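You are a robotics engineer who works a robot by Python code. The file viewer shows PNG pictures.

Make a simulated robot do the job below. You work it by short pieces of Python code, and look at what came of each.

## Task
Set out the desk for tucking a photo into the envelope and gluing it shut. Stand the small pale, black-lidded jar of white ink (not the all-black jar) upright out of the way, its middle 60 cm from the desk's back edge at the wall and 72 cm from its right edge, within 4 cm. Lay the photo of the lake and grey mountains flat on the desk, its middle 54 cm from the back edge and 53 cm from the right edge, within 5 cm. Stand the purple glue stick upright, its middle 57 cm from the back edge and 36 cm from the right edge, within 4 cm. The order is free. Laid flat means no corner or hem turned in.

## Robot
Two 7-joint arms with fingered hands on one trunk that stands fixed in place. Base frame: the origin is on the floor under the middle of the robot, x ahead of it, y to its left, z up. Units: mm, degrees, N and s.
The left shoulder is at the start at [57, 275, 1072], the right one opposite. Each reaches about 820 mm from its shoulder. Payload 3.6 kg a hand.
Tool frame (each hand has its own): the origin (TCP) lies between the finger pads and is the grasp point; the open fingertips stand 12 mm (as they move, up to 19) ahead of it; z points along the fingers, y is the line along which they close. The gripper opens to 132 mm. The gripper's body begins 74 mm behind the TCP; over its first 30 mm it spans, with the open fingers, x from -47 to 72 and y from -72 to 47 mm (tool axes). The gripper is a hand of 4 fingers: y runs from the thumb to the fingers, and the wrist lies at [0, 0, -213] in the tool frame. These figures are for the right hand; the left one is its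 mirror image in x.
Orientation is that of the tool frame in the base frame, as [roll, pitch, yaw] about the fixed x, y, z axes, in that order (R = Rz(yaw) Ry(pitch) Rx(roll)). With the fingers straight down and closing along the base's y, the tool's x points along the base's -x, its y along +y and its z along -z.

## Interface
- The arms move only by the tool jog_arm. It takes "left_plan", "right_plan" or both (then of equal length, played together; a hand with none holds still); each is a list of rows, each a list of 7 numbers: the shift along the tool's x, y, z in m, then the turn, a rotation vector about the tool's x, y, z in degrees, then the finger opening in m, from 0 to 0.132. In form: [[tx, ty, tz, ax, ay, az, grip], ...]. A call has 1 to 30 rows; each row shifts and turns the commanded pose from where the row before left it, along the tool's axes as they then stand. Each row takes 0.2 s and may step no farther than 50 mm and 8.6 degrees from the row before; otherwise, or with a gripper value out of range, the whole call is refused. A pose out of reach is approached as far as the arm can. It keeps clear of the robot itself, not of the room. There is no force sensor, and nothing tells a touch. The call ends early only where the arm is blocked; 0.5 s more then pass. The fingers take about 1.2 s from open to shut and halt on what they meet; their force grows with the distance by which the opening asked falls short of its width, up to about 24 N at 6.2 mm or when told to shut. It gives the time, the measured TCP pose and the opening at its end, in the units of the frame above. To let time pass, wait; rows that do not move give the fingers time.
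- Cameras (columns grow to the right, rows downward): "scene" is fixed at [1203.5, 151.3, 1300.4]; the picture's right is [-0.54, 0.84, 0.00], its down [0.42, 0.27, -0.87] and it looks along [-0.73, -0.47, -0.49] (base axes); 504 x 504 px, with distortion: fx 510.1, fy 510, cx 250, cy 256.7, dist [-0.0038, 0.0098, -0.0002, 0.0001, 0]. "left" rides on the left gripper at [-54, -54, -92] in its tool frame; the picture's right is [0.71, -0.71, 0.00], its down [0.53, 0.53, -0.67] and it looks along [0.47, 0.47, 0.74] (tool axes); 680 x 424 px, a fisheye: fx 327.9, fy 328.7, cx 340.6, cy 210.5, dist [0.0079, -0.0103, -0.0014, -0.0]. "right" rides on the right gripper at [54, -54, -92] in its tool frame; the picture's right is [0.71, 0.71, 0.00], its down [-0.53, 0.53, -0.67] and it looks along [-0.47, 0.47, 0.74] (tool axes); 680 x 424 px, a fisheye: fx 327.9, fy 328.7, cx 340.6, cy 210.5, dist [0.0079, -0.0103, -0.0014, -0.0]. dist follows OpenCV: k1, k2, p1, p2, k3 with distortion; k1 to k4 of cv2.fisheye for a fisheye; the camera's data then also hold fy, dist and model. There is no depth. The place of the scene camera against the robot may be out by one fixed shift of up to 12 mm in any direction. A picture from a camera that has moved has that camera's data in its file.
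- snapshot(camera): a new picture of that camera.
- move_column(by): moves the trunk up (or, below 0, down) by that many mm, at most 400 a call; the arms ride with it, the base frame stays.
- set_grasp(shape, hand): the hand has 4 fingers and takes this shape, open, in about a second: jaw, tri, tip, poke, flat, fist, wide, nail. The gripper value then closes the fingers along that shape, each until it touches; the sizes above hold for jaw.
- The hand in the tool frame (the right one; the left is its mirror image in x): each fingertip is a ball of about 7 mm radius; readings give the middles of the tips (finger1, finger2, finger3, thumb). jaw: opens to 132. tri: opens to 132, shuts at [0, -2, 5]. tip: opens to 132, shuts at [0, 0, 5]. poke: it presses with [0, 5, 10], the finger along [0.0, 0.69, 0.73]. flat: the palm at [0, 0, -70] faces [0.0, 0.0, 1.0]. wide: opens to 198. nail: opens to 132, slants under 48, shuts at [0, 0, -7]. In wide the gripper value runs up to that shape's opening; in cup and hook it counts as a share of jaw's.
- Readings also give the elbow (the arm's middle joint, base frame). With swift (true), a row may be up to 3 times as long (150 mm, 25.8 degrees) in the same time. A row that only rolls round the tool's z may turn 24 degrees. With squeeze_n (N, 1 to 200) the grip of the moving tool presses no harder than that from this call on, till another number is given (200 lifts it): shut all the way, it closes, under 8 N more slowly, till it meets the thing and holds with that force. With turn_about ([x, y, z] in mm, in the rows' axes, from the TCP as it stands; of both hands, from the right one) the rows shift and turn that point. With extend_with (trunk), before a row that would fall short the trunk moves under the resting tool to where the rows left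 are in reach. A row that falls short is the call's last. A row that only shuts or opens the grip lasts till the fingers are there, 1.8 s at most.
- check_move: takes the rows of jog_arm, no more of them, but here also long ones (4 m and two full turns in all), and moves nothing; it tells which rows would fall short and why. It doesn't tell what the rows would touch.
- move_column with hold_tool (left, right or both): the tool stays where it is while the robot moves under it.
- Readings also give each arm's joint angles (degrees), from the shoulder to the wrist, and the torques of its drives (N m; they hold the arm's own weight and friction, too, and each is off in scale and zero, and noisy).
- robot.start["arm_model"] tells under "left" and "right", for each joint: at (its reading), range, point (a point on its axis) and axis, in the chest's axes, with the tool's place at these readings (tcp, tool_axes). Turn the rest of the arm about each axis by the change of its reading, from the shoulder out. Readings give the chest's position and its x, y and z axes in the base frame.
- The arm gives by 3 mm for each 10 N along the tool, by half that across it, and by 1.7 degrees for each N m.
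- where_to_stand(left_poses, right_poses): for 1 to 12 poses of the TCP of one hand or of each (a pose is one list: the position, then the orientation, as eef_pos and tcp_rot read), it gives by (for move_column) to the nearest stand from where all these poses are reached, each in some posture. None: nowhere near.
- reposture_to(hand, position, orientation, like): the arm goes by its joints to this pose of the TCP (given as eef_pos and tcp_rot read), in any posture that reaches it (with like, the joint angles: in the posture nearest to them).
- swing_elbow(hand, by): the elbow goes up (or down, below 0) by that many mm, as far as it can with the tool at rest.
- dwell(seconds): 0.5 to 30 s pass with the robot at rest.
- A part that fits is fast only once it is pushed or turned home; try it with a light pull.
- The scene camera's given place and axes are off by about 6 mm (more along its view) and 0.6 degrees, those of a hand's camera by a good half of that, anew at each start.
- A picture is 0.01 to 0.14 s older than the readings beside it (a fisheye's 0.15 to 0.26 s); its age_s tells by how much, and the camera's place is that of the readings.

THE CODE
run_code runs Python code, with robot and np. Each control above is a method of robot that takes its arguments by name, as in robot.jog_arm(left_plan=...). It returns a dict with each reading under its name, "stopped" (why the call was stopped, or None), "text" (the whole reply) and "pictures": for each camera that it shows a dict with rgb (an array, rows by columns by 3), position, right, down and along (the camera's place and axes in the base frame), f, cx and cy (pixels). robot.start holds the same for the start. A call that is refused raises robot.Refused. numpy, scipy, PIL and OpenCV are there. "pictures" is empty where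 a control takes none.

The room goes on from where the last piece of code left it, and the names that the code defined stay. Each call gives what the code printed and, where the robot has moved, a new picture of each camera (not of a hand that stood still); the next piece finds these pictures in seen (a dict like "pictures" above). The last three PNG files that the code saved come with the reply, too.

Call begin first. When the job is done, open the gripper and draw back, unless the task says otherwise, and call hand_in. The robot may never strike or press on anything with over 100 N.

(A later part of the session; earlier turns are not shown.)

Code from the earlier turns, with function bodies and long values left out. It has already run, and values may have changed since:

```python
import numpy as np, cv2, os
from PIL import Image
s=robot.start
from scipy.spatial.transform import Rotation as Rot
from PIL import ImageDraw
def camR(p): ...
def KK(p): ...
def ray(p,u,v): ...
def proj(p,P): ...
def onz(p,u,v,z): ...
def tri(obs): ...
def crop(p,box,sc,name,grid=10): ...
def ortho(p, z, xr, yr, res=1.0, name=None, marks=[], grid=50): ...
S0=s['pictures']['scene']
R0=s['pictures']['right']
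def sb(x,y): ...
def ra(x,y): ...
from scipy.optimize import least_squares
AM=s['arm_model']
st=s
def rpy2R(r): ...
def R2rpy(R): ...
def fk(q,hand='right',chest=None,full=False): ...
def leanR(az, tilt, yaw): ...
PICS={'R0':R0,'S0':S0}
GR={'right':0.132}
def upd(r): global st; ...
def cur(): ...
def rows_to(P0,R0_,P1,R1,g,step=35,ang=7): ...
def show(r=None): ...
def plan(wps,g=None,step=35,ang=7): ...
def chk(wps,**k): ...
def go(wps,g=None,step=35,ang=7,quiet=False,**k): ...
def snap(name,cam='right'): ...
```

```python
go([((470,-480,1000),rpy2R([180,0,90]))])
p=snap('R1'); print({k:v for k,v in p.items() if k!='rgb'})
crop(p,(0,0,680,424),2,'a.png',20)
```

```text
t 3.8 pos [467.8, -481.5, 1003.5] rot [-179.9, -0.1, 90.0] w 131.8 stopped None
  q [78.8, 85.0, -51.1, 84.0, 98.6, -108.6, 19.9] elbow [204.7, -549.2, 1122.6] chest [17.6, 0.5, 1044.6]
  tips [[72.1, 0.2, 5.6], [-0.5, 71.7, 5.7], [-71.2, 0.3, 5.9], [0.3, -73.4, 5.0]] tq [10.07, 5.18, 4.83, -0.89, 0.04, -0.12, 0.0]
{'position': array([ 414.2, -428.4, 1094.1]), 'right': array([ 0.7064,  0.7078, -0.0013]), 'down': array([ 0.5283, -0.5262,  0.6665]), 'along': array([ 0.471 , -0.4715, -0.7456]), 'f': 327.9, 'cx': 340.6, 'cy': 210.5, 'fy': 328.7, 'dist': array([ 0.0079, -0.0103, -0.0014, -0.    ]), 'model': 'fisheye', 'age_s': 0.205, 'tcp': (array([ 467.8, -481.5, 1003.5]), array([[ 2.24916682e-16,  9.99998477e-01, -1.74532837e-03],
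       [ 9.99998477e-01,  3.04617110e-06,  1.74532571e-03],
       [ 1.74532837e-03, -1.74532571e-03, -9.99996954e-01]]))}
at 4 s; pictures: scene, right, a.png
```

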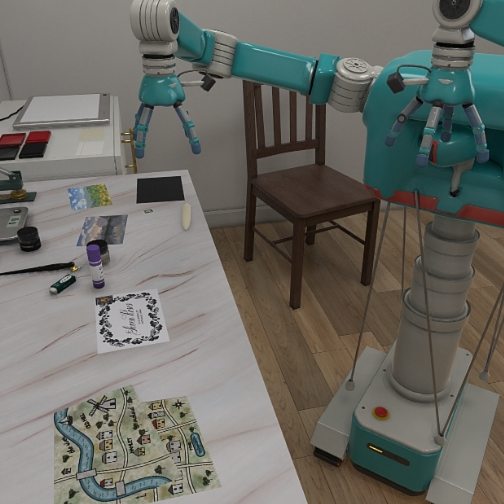

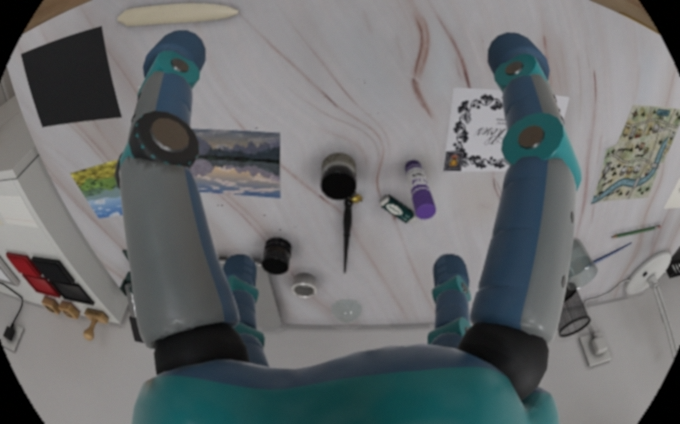

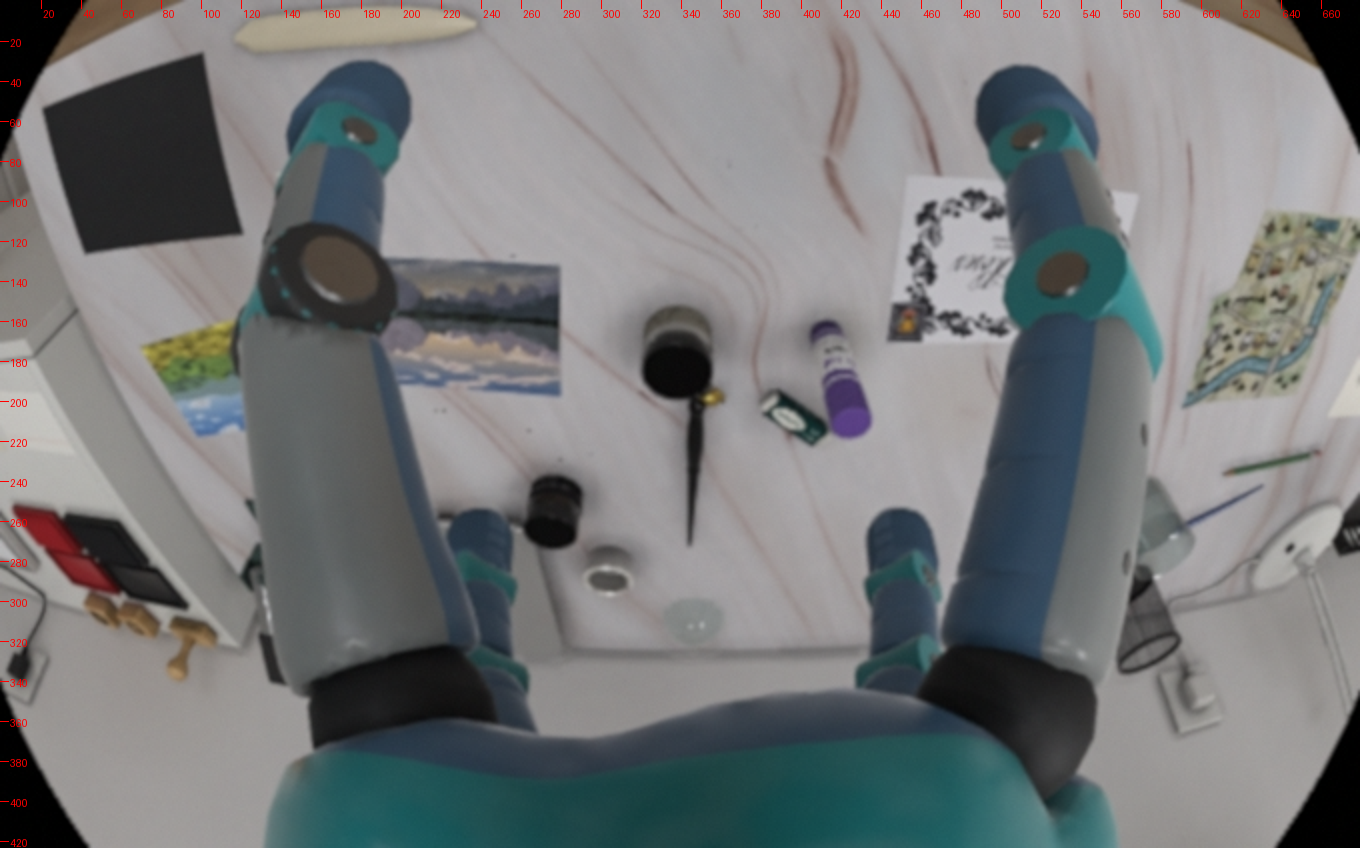

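```python
views=[('R2',(360,-620,990),leanR(-45,0,-25)),('R3',(330,-650,980),leanR(-45,0,-65)),('R4',(420,-560,940),leanR(-45,-15,0)),('R5',(560,-400,950),leanR(-45,0,0))]
for n,P,R in views:
    c=robot.check_move(right_plan=plan([(P,R)])[:30])
    if 'every row is in reach' not in c['text']:
        print(n,c['text']); continue
    go([(P,R)]); robot.dwell(seconds=0.5); snap(n)
ims=[PICS[n]['rgb'] for n,_,_ in views if n in PICS]
while len(ims)<4: ims.append(ims[0]*0)
Image.fromarray(np.vstack([np.hstack(ims[:2]),np.hstack(ims[2:])])).save('a.png')
```

```text
t 5.5 pos [359.4, -622.2, 992.0] rot [-180.0, -0.1, 65.0] w 131.8 stopped None
  q [63.1, 110.1, -52.5, 84.7, 108.2, -97.9, 20.9] elbow [79.6, -570.9, 1158.7] chest [17.6, 0.5, 1044.6]
  tips [[72.1, 0.2, 5.6], [-0.5, 71.7, 5.7], [-71.2, 0.3, 5.9], [0.3, -73.4, 5.0]] tq [5.03, 7.15, 4.78, -1.28, -0.05, -0.05, 0.06]
t 7.5 pos [331.1, -648.3, 978.6] rot [179.8, 0.3, 24.8] w 131.8 stopped None
  q [58.2, 115.8, -55.4, 85.5, 111.7, -92.3, 55.1] elbow [50.4, -569.8, 1167.8] chest [17.4, 0.4, 1044.6]
  tips [[72.1, 0.2, 5.6], [-0.5, 71.7, 5.7], [-71.2, 0.3, 5.9], [0.3, -73.4, 5.0]] tq [4.13, 8.57, 4.89, -1.64, 0.03, 0.0, 0.04]
t 10.5 pos [418.7, -558.0, 938.3] rot [-169.5, -10.8, 89.1] w 131.8 stopped None
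  q [66.5, 90.0, -53.5, 71.9, 107.8, -107.7, 1.6] elbow [174.0, -565.4, 1108.1] chest [16.1, 0.0, 1047.6]
  tips [[72.1, 0.2, 5.6], [-0.5, 71.7, 5.7], [-71.2, 0.3, 5.9], [0.3, -73.4, 5.0]] tq [9.07, 7.25, 4.8, -0.59, 0.16, -0.21, 0.06]
t 12.8 pos [560.8, -399.4, 952.9] rot [-179.8, 0.2, 90.3] w 131.8 stopped None
  q [82.9, 63.8, -56.8, 68.7, 89.5, -104.2, 22.7] elbow [292.5, -481.8, 1095.8] chest [16.5, -0.7, 1051.3]
  tips [[72.1, 0.2, 5.6], [-0.5, 71.7, 5.7], [-71.2, 0.3, 5.9], [0.3, -73.4, 5.0]] tq [13.39, 4.93, 4.58, -0.36, -0.01, -0.09, -0.01]
at 13 s; pictures: scene, right, a.png
```

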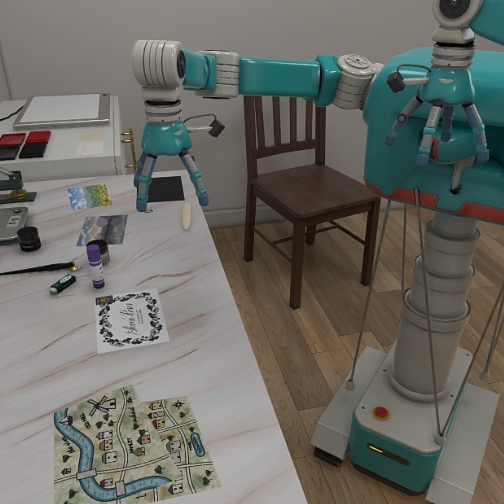

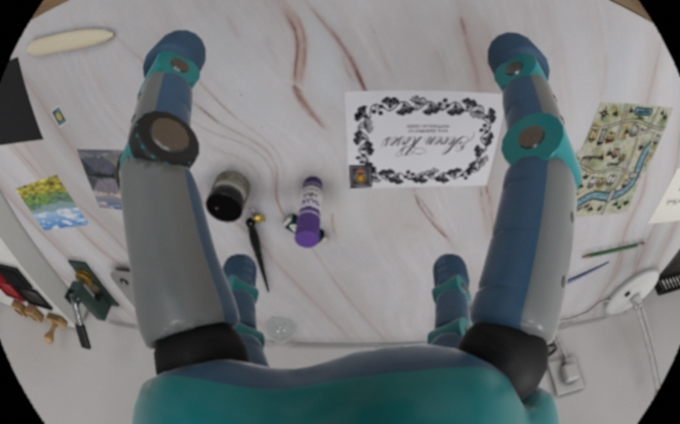

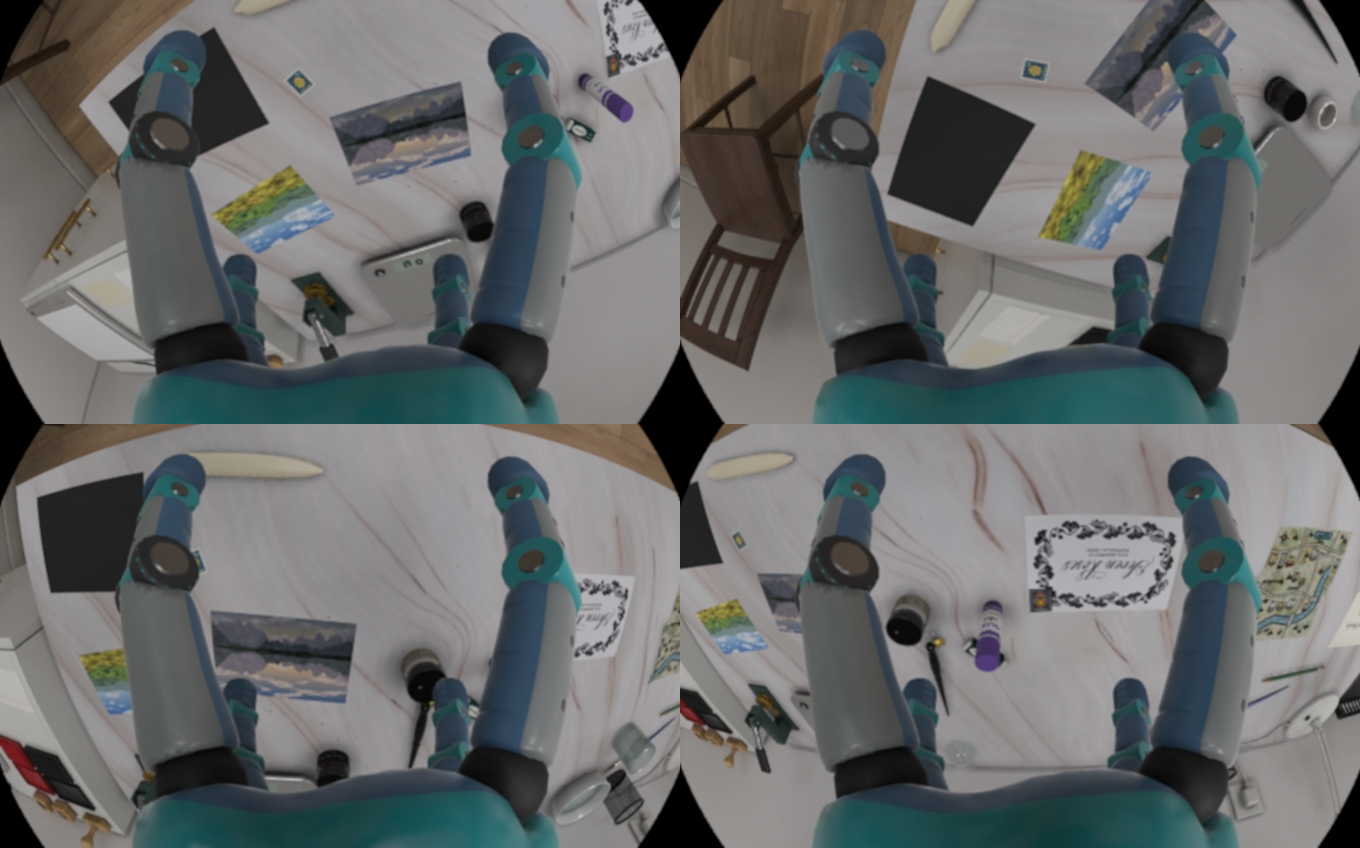

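```python
# hand mask (jaw open)
hm=np.zeros((424,680),np.uint8)
for poly in [[(135,20),(212,20),(212,160),(235,245),(268,245),(280,355),(420,335),(425,245),(475,245),(490,150),(478,22),(560,22),(590,170),(580,424),(120,424),(110,170)]]:
    cv2.fillPoly(hm,[np.array(poly)],255)
yy,xx=np.mgrid[:424,:680]; hm[np.hypot(xx-340,yy-211)>350]=255
XR=(0,1100);YR=(-1150,0)
def orthomask(p,z):
    q=dict(p); m=(255-hm) if p['model']=='fisheye' else np.full(p['rgb'].shape[:2],255,np.uint8)
    m=m.copy(); m[:2]=0;m[-2:]=0;m[:,:2]=0;m[:,-2:]=0
    q['rgb']=m
    return ortho(q,z,XR,YR)>250
names=['R0','R1','R2','R3','R4','R5','S0']
O={n:cv2.GaussianBlur(cv2.cvtColor(ortho(PICS[n],750,XR,YR),cv2.COLOR_RGB2GRAY).astype(np.float32),(0,0),1.2) for n in names}
M={n:orthomask(PICS[n],750) for n in names}
def px2w(c,r): return np.array([XR[1]-r,YR[1]-c,750.])
tall=[(640,-530,60),(570,-600,60),(690,-590,55),(690,-690,70),(620,-790,80),(300,-610,60),(730,-560,50)]
tracks=[];h=20;sr=38
for ref in ['R2','R5','R4','R3','R1']:
    mk=cv2.erode(M[ref].astype(np.uint8),np.ones((2*h+1,2*h+1),np.uint8))
    pts=cv2.goodFeaturesToTrack(O[ref],400,0.002,18,mask=mk,blockSize=11)[:,0]
    for c,r in pts.astype(int):
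        W=px2w(c,r); u=(W[0]-W[1])/2**.5; v=(W[0]+W[1])/2**.5
        if not(590<u<930 and v>-560): continue
        if any(np.hypot(W[0]-a,W[1]-b)<d for a,b,d in tall): continue
        if min(c,r)<h+sr or r>O[ref].shape[0]-h-sr-1 or c>O[ref].shape[1]-h-sr-1: continue
        T=O[ref][r-h:r+h+1,c-h:c+h+1]
        if T.std()<6: continue
        tr=[(ref,*proj(PICS[ref],W)[0])]
        for n in names:
            if n==ref: continue
            cc=cv2.matchTemplate(O[n][r-h-sr:r+h+sr+1,c-h-sr:c+h+sr+1],T,cv2.TM_CCOEFF_NORMED)
            _,mx,_,(i,j)=cv2.minMaxLoc(cc)
            if mx<0.88 or min(i,j)<1 or max(i,j)>2*sr-1: continue
            c2=cc.copy(); c2[max(0,j-6):j+7,max(0,i-6):i+7]=0
            if c2.max()>mx-0.04: continue
            if not M[n][r+j-sr-h:r+j-sr+h+1,c+i-sr-h:c+i-sr+h+1].all(): continue
            di=.5*(cc[j,i-1]-cc[j,i+1])/(cc[j,i-1]-2*cc[j,i]+cc[j,i+1]); dj=.5*(cc[j-1,i]-cc[j+1,i])/(cc[j-1,i]-2*cc[j,i]+cc[j+1,i])
            tr.append((n,*proj(PICS[n],px2w(c+i+di-sr,r+j+dj-sr))[0]))
        if len(tr)>1: tracks.append(tr)
from collections import Counter
print(len(tracks),Counter(o[0] for t in tracks for o in t))
def adj(p,mount,dv=np.zeros(6)):
    q=dict(p); R=camR(p)
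    R2=Rot.from_rotvec(np.radians(dv[:3])).as_matrix()@R@Rot.from_rotvec(np.radians(mount[:3])).as_matrix()
    q['position']=p['position']+R@mount[3:]+dv[3:]
    q['right'],q['down'],q['along']=R2.T
    return q
hn=names[:-1]
loc=[[ (n,camR(PICS[n]).T@ray(PICS[n],u,v)) for n,u,v in t] for t in tracks]
ti=np.array([i for i,t in enumerate(loc) for o in t]); ni=np.array([names.index(o[0]) for t in loc for o in t]); dl=np.array([o[1] for t in loc for o in t])
def cams(x):
    C={n:adj(PICS[n],x[1:7],x[13+6*i:19+6*i]) for i,n in enumerate(hn)}
    C['S0']=adj(S0,x[7:13]); return C
def res(x):
    C=cams(x); Rs=np.array([camR(C[n]) for n in names]); Ps=np.array([C[n]['position'] for n in names])
    d=np.einsum('nij,nj->ni',Rs[ni],dl); W=Ps[ni]+d*((x[0]-Ps[ni,2])/d[:,2])[:,None]
    m=np.c_[[np.bincount(ti,W[:,k])/np.bincount(ti) for k in range(2)]].T
    e=(W[:,:2]-m[ti]).ravel()/1.0
    e=np.sign(e)*np.sqrt(2*(np.sqrt(1+e*e)-1))
    return np.r_[e,x[1:4]/.4,x[4:7]/3,x[7:10]/.6,x[10:13]/9,(x[13:].reshape(-1,6)/np.array([.15]*3+[1.5]*3)).ravel()]
x0=np.zeros(13+6*len(hn));x0[0]=750
sol=least_squares(res,x0); X=sol.x
np.set_printoptions(precision=2,suppress=True,linewidth=150)
print(X[0],X[1:7],X[7:13]);print(X[13:].reshape(-1,6));print(np.median(np.abs(sol.fun[:2*len(ti)])))
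print(np.sqrt(np.diag(np.linalg.inv(sol.jac.T@sol.jac)))[:13])
C=cams(X);ZD=X[0]
```

```text
329 Counter({'R5': 228, 'R1': 201, 'R2': 141, 'R3': 127, 'S0': 113, 'R4': 102})
753.222829536103 [ 0.21  0.25  0.1  -3.    1.85  1.9 ] [-0.22  0.61  0.42 13.14  2.27 -0.42]
[[-0.    0.    0.    0.    0.    0.  ]
 [ 0.04 -0.06  0.02  0.21 -0.87  0.36]
 [-0.03 -0.07  0.07  1.4   0.26 -2.44]
 [ 0.19  0.03  0.   -1.17  0.55 -1.48]
 [ 0.05 -0.02  0.02  0.22  0.55  0.78]
 [-0.09 -0.04 -0.1  -0.49 -0.82  2.82]]
0.12732767220569513
[3.31 0.12 0.16 0.19 1.57 2.09 2.3  0.08 0.21 0.16 4.57 3.5  6.48]
at 13 s; pictures: none, as the robot has not moved
```

```python
MOUNT=X[1:7].copy(); SM=X[7:13].copy()
E=np.array([[1,-1],[1,1]])/2**.5   # u (to the back), v (to the left)
def uv2w(u,v): return E.T@np.array([u,v],float)
def w2uv(P): return E@np.array(P[:2],float)
def orthoD(p,z,ur,vr,res=1.,name=None,marks=[],grid=50):
    us=np.arange(ur[1],ur[0],-res); vs=np.arange(vr[1],vr[0],-res)
    V,U=np.meshgrid(vs,us)
    W=np.c_[U.ravel(),V.ravel()]@E
    uv=proj(p,np.c_[W,np.full(U.size,z)]).astype(np.float32)
    out=cv2.remap(p['rgb'],uv[:,0].reshape(U.shape),uv[:,1].reshape(U.shape),cv2.INTER_CUBIC)
    im=Image.fromarray(out); d=ImageDraw.Draw(im,'RGBA')
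    if grid:
        for x in range(int(np.ceil(ur[0]/grid))*grid,int(ur[1]),grid):
            r=(ur[1]-x)/res; d.line([0,r,im.size[0],r],fill=(0,255,255,60)); d.text((2,r-11),str(x),fill='red')
        for y in range(int(np.ceil(vr[0]/grid))*grid,int(vr[1]),grid):
            c=(vr[1]-y)/res; d.line([c,0,c,im.size[1]],fill=(0,255,255,60)); d.text((c+2,2),str(y),fill='red')
    for m in marks:
        r=(ur[1]-m[0])/res;c=(vr[1]-m[1])/res; d.ellipse([c-4,r-4,c+4,r+4],outline='red',width=2)
    if name: im.save(name)
    return im
for n,f in (('R1','a.png'),('R2','b.png'),('R3','c.png')):
    orthoD(C[n],ZD,(520,1400),(-700,600),1,f)
```

```text
at 13 s; pictures: a.png, b.png, c.png
```

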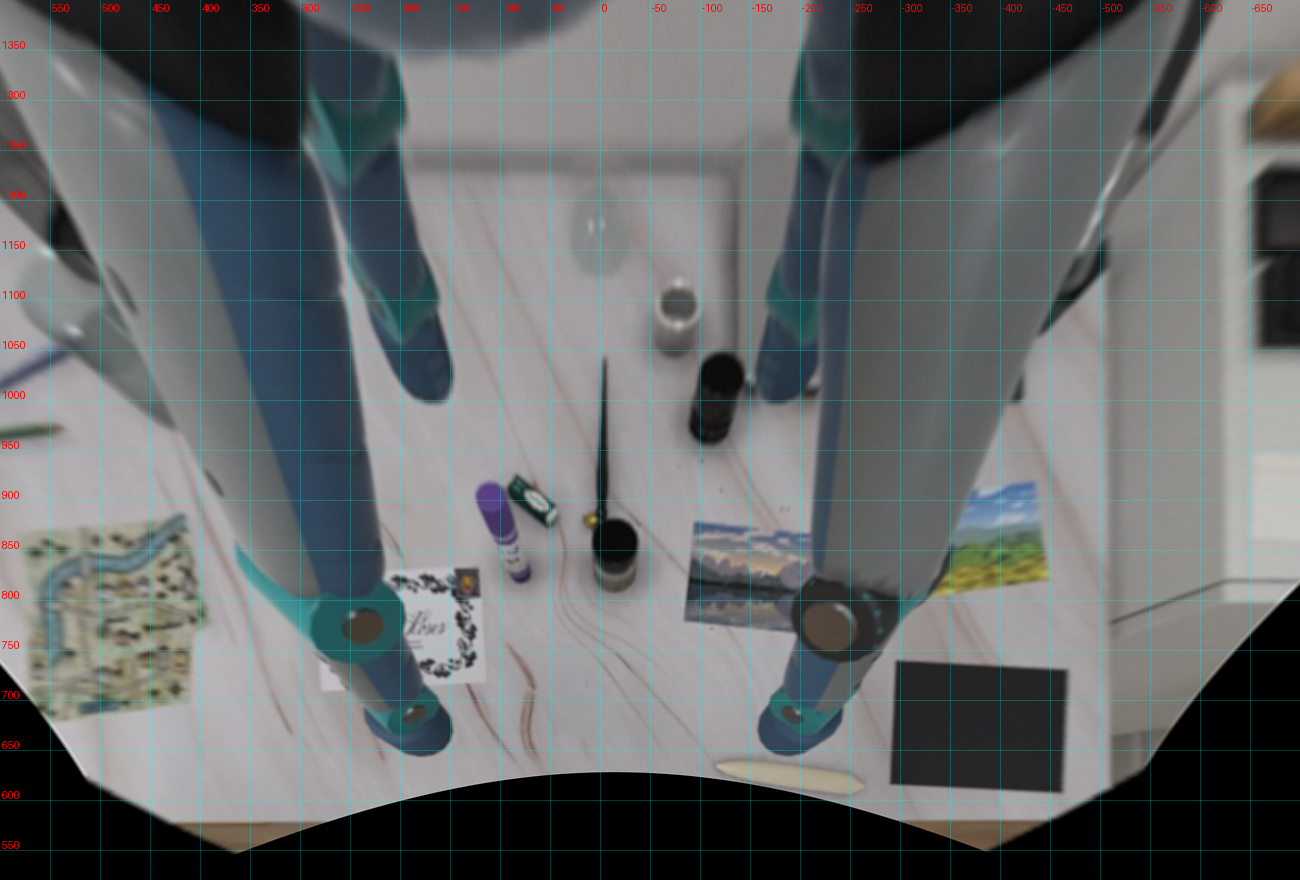

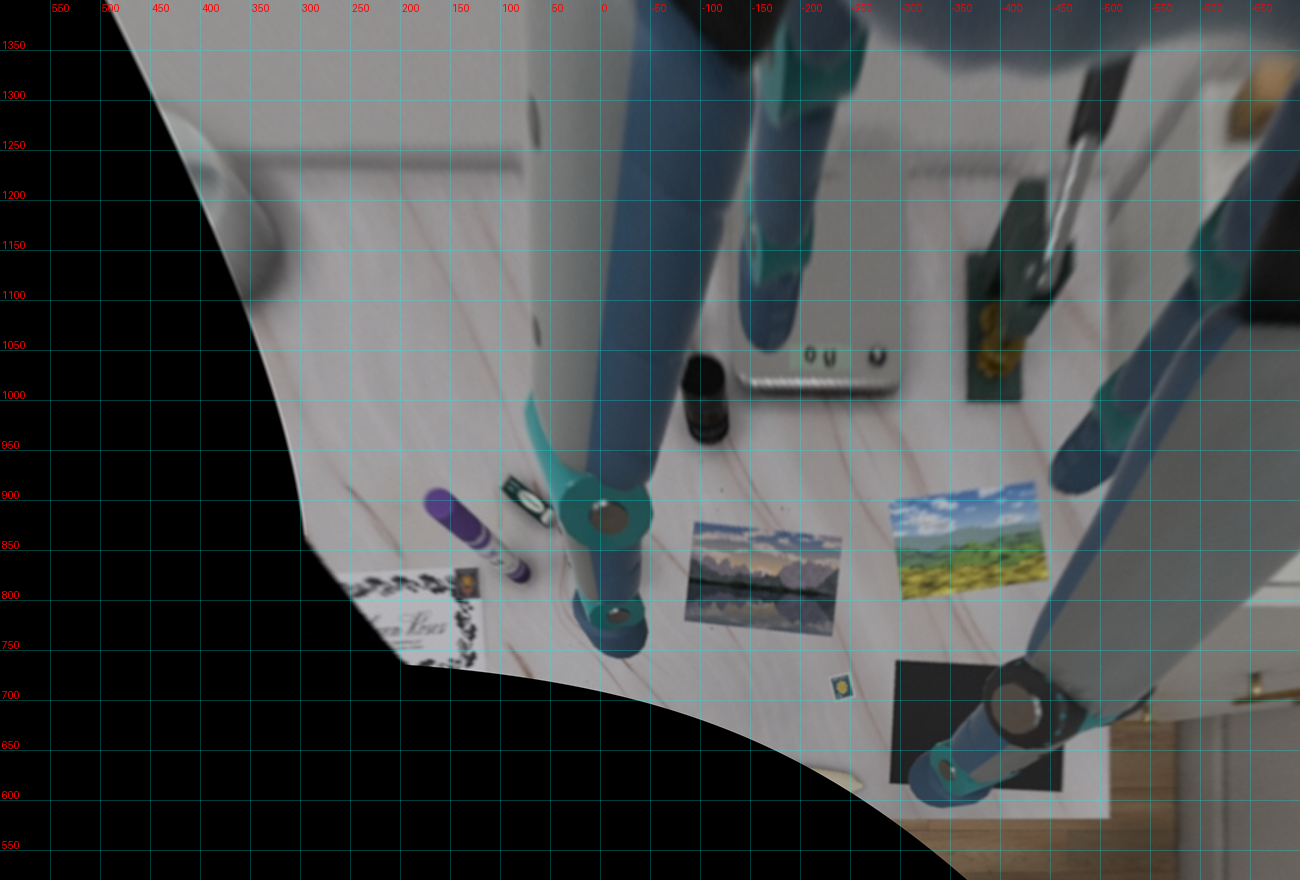

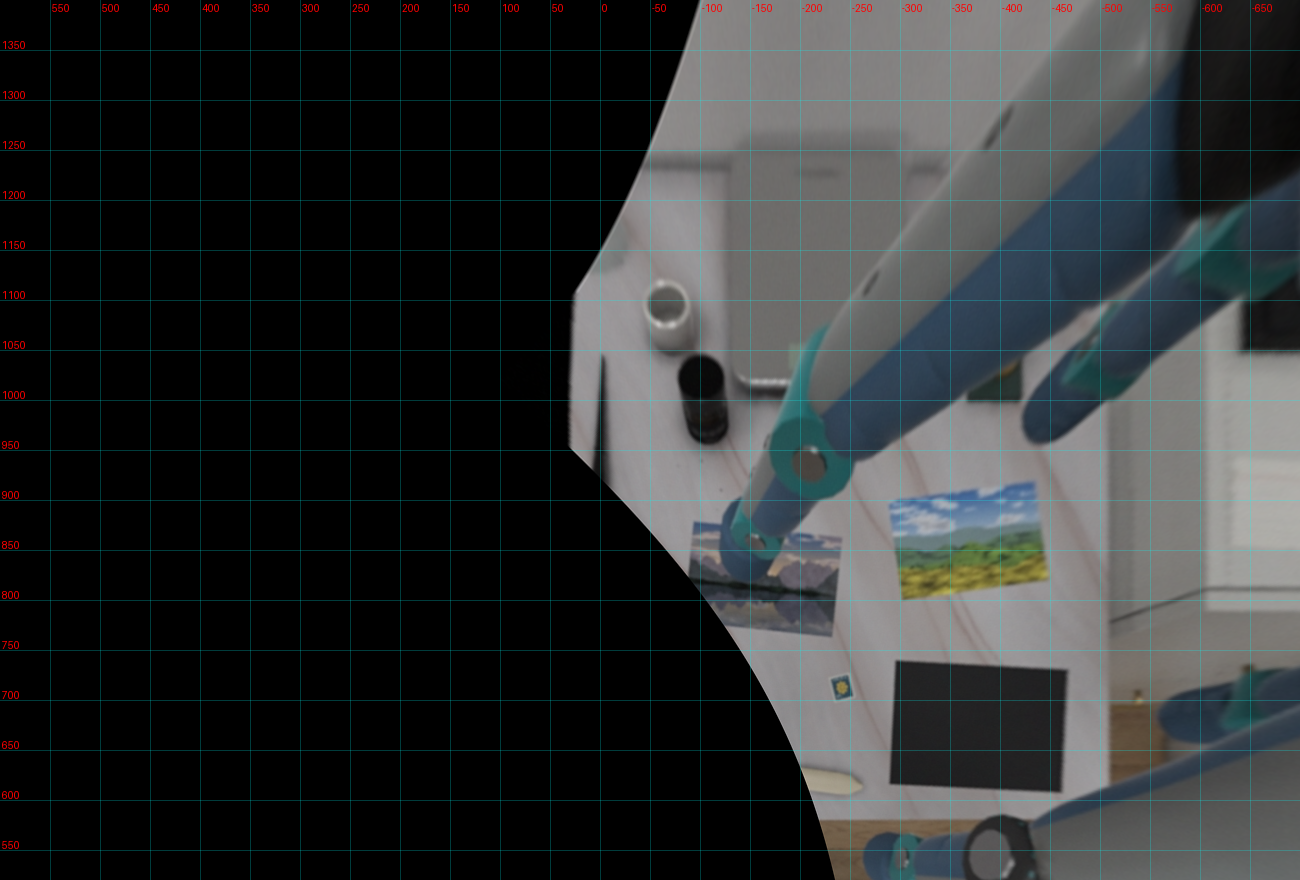

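```python
UB,VR=1229,-509
TJ=uv2w(UB-600,VR+720);TP=uv2w(UB-540,VR+530);TG=uv2w(UB-570,VR+360)
print(TJ,TP,TG)
r=upd(robot.move_column(by=-110,hold_tool='right')); show(); print(r['chest axes'],r['left_eef_pos'],r['trunk travel left (down, up)'])
crop(PICS['R1'],(310,140,450,230),9,'a.png')
crop(PICS['R5'],(195,160,335,260),9,'b.png')
crop(PICS['R4'],(390,210,460,290),9,'c.png')
```

```text
[ 593.97 -295.57] [ 502.05 -472.35] [ 360.62 -571.34]
t 16.1 pos [561.1, -400.5, 952.5] rot [-179.8, 0.2, 90.3] w 131.8 stopped None
  q [102.0, 67.2, -58.5, 64.1, 93.7, -115.5, 21.8] elbow [306.2, -470.7, 1041.8] chest [37.4, 0.0, 938.9]
  tips [[72.1, 0.2, 5.6], [-0.5, 71.7, 5.7], [-71.2, 0.3, 5.9], [0.3, -73.4, 5.0]] tq [12.21, 2.93, 4.0, -0.39, 0.02, -0.04, 0.01]
[[0.9852, 0.0, -0.1715], [0.0, 1.0, 0.0001], [0.1715, -0.0001, 0.9852]] [354.7, -8.8, 933.9] [-215.0, 461.0]
at 16 s; pictures: scene, left, a.png, b.png, c.png
```

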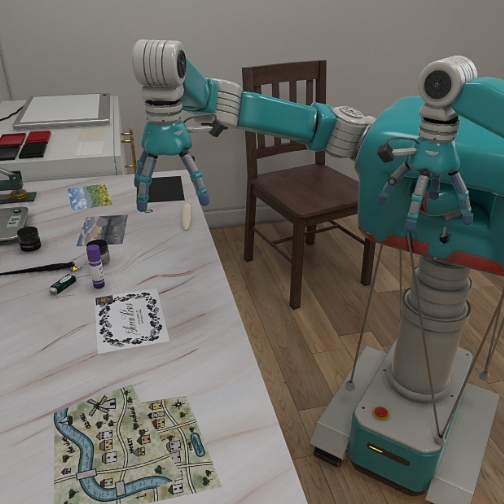

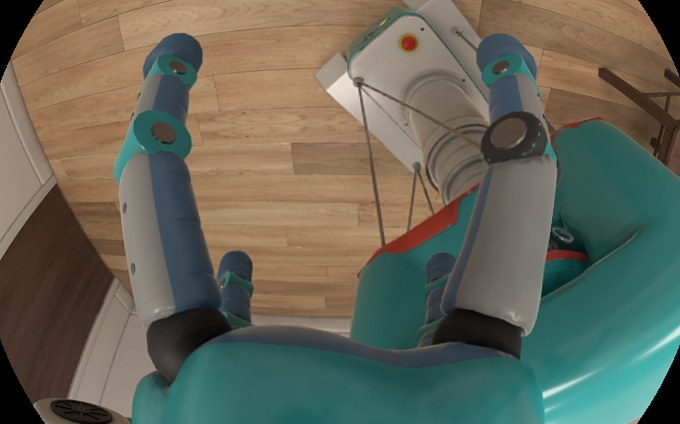

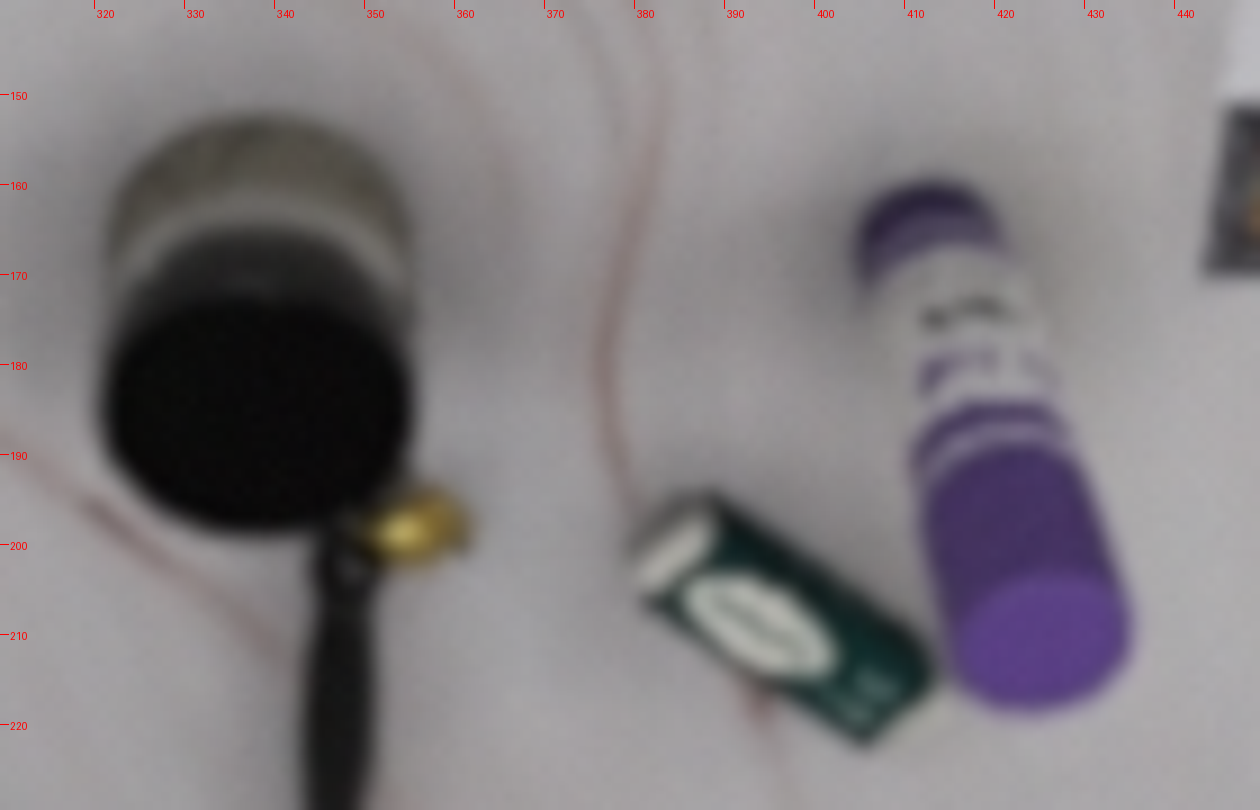

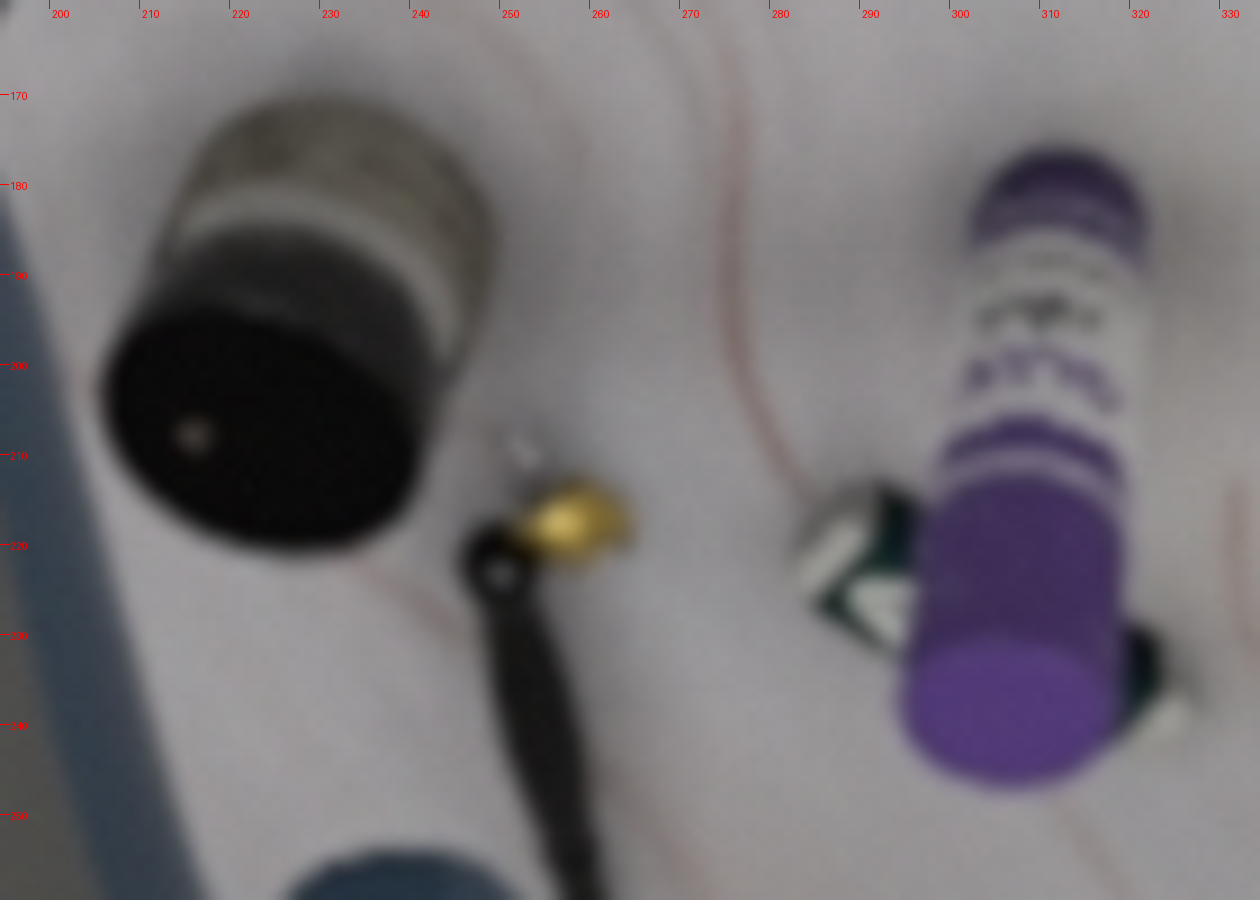

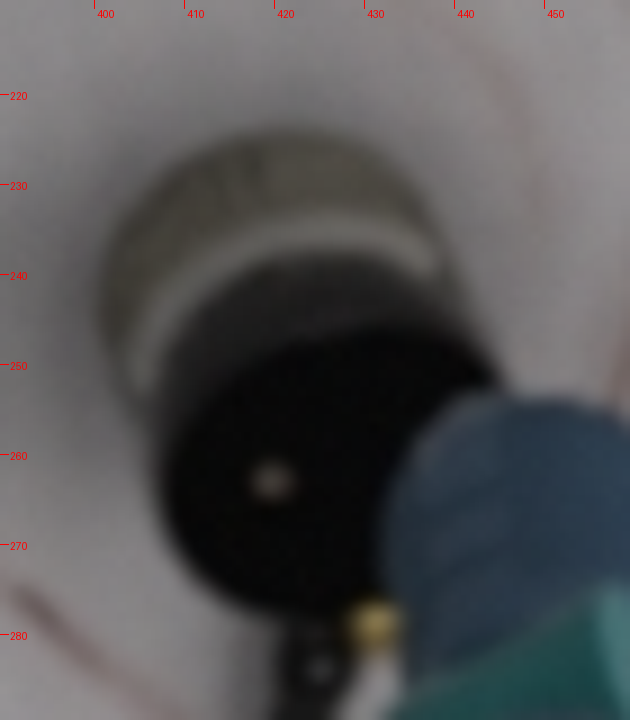

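```python
JT,e=tri([(C['R1'],338,185.7),(C['R5'],223.7,207.5),(C['S0'],*sb(580,500)[1:]),(C['R0'],59.5,77.5)]);print(JT,e,w2uv(JT))
GT,e=tri([(C['R1'],425,210.8),(C['R5'],306.7,238.7),(C['S0'],*sb(560,524)[1:]),(C['R0'],63.5,153)]);print(GT,e,w2uv(GT))
def circ(c,r,z):
    a=np.linspace(0,2*np.pi,60); return np.c_[c[0]+r*np.cos(a),c[1]+r*np.sin(a),np.full(60,z)]
def overlay(p,curves,box,sc,name=None):
    im=Image.fromarray(p['rgb']).crop(box).resize(((box[2]-box[0])*sc,(box[3]-box[1])*sc),Image.BICUBIC)
    d=ImageDraw.Draw(im)
    for cu in curves:
        uv=(proj(p,cu)-np.array(box[:2])+.5)*sc
        d.line([tuple(x) for x in uv],fill=(255,255,0),width=1)
    if name: im.save(name)
    return im
cv=[circ(JT,19.5,JT[2]),circ(JT,21,ZD),circ(GT,10,GT[2]),circ(GT,10,ZD)]
overlay(C['R1'],cv,(310,140,450,230),8,'a.png');overlay(C['R5'],cv,(195,160,335,260),8,'b.png')
for tilt in (0,4,6,8,10,12):
    R=leanR(-32,tilt,0); G=np.r_[JT[:2],772]
    print(tilt);chk([(np.array([520,-540,900]),leanR(-32,tilt,0)),(G+[0,0,80],R),(G,R)],step=50,ang=8)
```

```text
[ 573.92 -594.9   795.45] [0.3180697063013075, 1.4331256032759372, 3.0515480723677575, 3.116627014476877] [826.48 -14.83]
[ 639.78 -528.27  837.96] [1.1012510638907638, 1.5661387083820972, 0.770838281679168, 2.602038428340127] [825.94  78.85]
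0
every row is in reach
right fingertips at the last pose, as now bent (base frame): [[574.0, -522.0, 766.0], [646.0, -594.0, 766.0], [574.0, -666.0, 766.0], [501.0, -594.0, 766.0]]
4
every row is in reach
right fingertips at the last pose, as now bent (base frame): [[574.0, -522.0, 764.0], [646.0, -594.0, 771.0], [574.0, -666.0, 769.0], [501.0, -594.0, 761.0]]
6
every row is in reach
right fingertips at the last pose, as now bent (base frame): [[575.0, -523.0, 762.0], [646.0, -595.0, 773.0], [574.0, -667.0, 770.0], [502.0, -595.0, 759.0]]
8
every row is in reach
right fingertips at the last pose, as now bent (base frame): [[575.0, -523.0, 761.0], [646.0, -594.0, 775.0], [574.0, -666.0, 771.0], [502.0, -595.0, 757.0]]
10
every row is in reach
right fingertips at the last pose, as now bent (base frame): [[575.0, -523.0, 760.0], [646.0, -594.0, 777.0], [574.0, -666.0, 773.0], [503.0, -595.0, 755.0]]
12
every row is in reach
right fingertips at the last pose, as now bent (base frame): [[575.0, -523.0, 758.0], [645.0, -594.0, 779.0], [574.0, -667.0, 774.0], [503.0, -596.0, 753.0]]
at 16 s; pictures: scene, a.png, b.png
```

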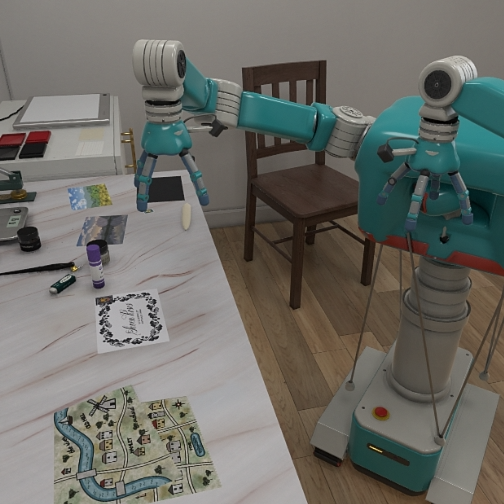

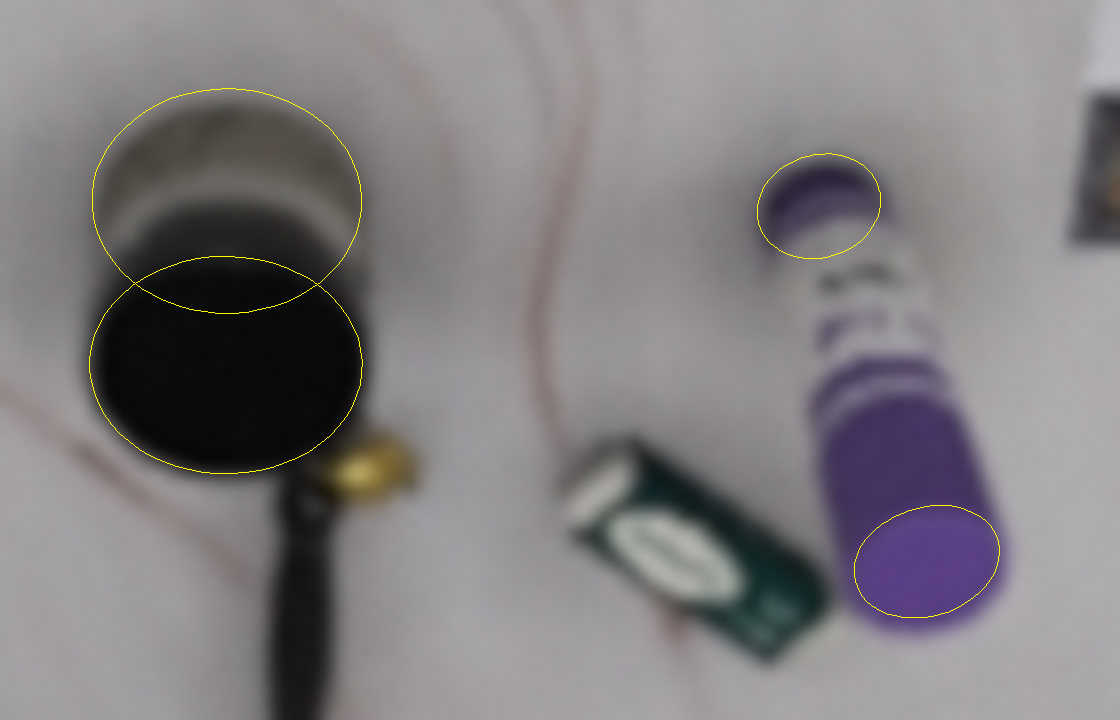

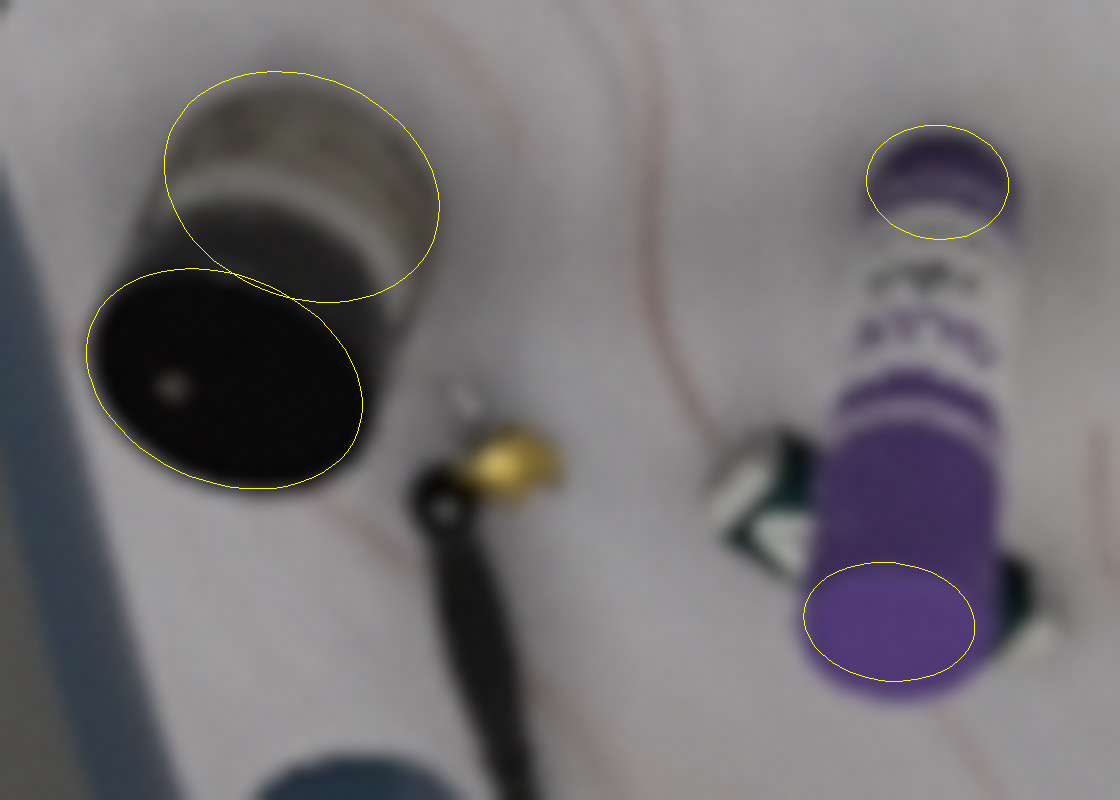

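```python
J=np.array([574.7,-595.5]); RJ=leanR(-32,3,0)
go([(np.array([520,-530,910]),RJ),(np.r_[J,870],RJ)],g=0.08)
robot.dwell(seconds=.5)
p=adj(snap('J1'),MOUNT)
cv=[circ(J,19.5,795.5),circ(J,20,ZD),circ((641,-529),10.5,838),circ((641,-529),10,ZD)]
overlay(p,cv,(200,20,560,260),4,'a.png')
chk([(np.r_[J,772],RJ),(np.r_[J,820],RJ),(np.r_[uv2w(690,0),820],RJ),(np.r_[TJ,820],RJ),(np.r_[TJ,772],RJ)],step=50)
```

```text
t 18.1 pos [573.8, -594.5, 868.3] rot [177.4, 1.2, 90.0] w 80.0 stopped None
  q [96.7, 70.4, -70.5, 33.5, 90.5, -100.0, -15.3] elbow [298.6, -488.2, 1019.2] chest [37.3, 0.1, 937.7]
  tips [[47.3, -0.5, 4.7], [-0.2, 46.8, 4.6], [-47.3, -0.2, 4.5], [0.5, -46.7, 5.6]] tq [12.2, 4.19, 2.57, -0.13, -0.08, 0.07, 0.06]
every row is in reach
right fingertips at the last pose, as now bent (base frame): [[596.0, -250.0, 765.0], [642.0, -297.0, 768.0], [595.0, -344.0, 768.0], [549.0, -297.0, 764.0]]
at 19 s; pictures: scene, right, a.png
```

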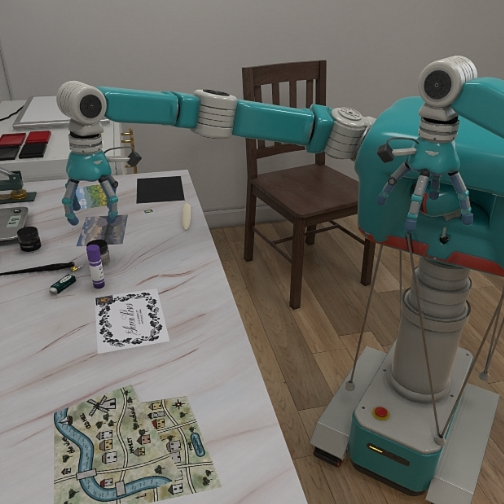

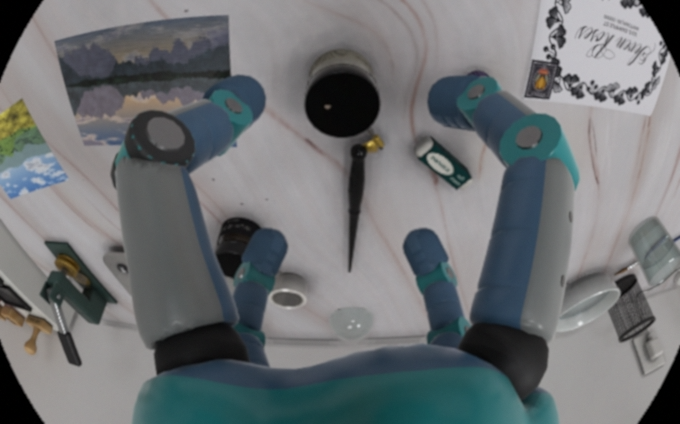

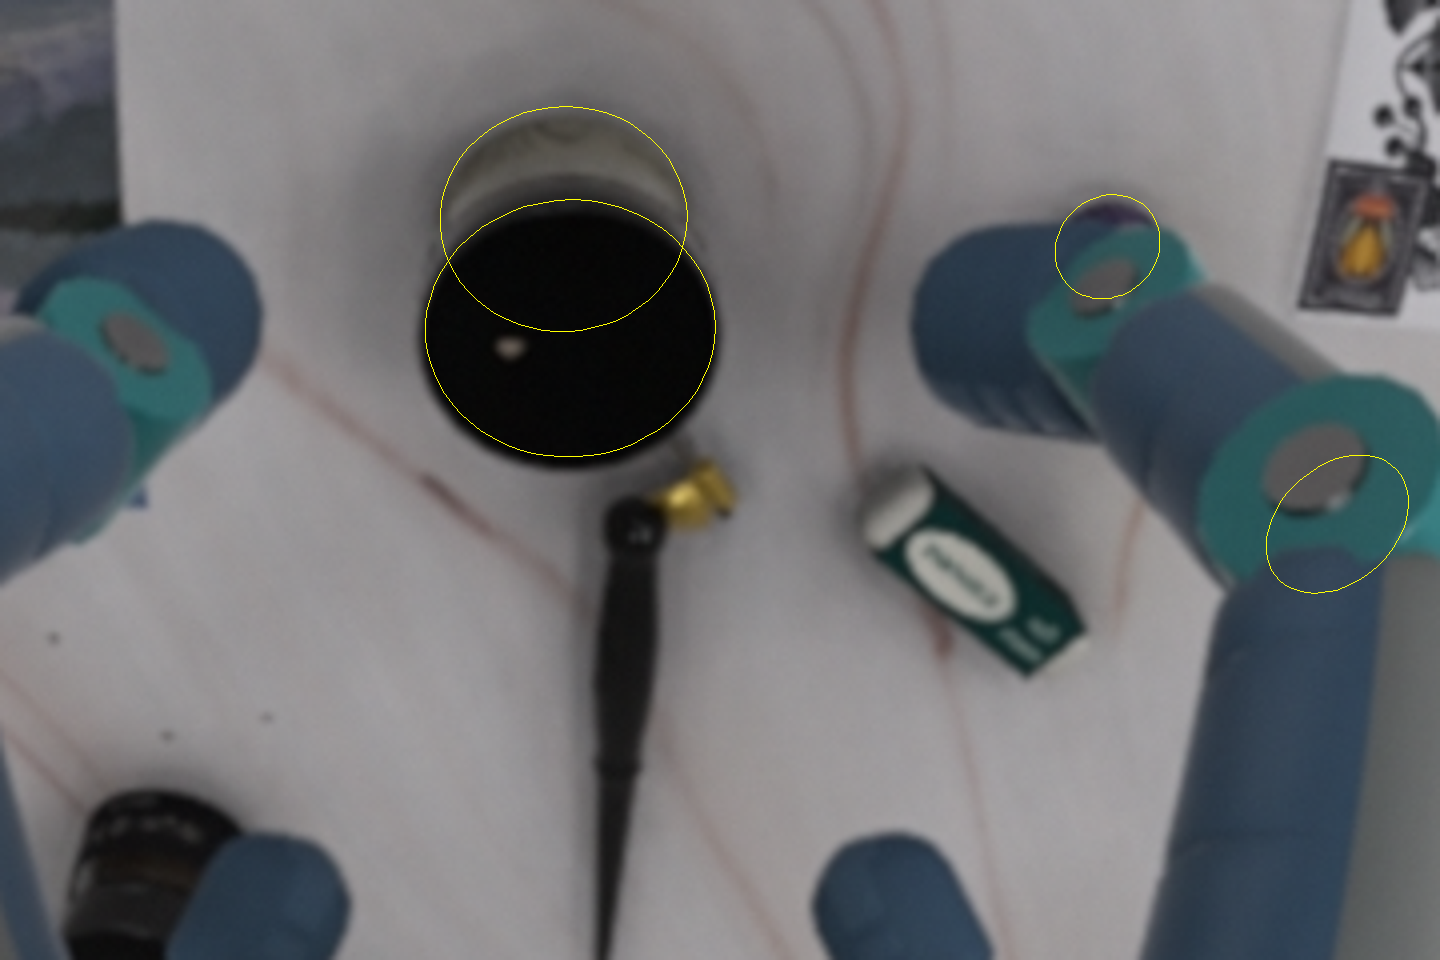

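```python
J=np.array([575.3,-596.3])
go([(np.r_[J,815],RJ)],g=0.068,step=20)
go([(np.r_[J,773],RJ)],step=12)
robot.dwell(seconds=.5)
p=adj(snap('J2'),MOUNT)
cv=[circ(J,19.5,795.5),circ(J,20,ZD)]
overlay(p,cv,(160,20,560,300),3,'a.png')
crop(snap('S1','scene'),(30,170,170,310),8,'b.png')
```

```text
t 19.6 pos [576.1, -596.8, 816.6] rot [177.4, 1.7, 90.0] w 65.3 stopped None
  q [89.0, 72.1, -68.6, 40.3, 91.7, -94.3, -11.7] elbow [292.0, -505.5, 993.7] chest [37.7, 0.2, 937.7]
  tips [[39.6, -0.7, 5.1], [0.6, 39.5, 4.9], [-38.8, 0.3, 4.7], [-0.2, -39.9, 5.1]] tq [12.39, 5.26, 3.09, -0.75, 0.02, -0.09, -0.01]
t 20.8 pos [576.3, -595.9, 772.7] rot [177.4, 1.7, 90.0] w 66.5 stopped None
  q [83.1, 72.2, -67.4, 43.3, 92.5, -89.5, -10.2] elbow [285.8, -511.6, 971.6] chest [37.4, 0.2, 937.7]
  tips [[39.1, -0.2, 6.0], [0.0, 39.7, 5.0], [-40.3, 0.1, 6.6], [-0.2, -39.9, 5.1]] tq [12.19, 6.11, 3.33, -0.77, -0.09, -0.08, -0.04]
at 21 s; pictures: scene, right, a.png, b.png
```

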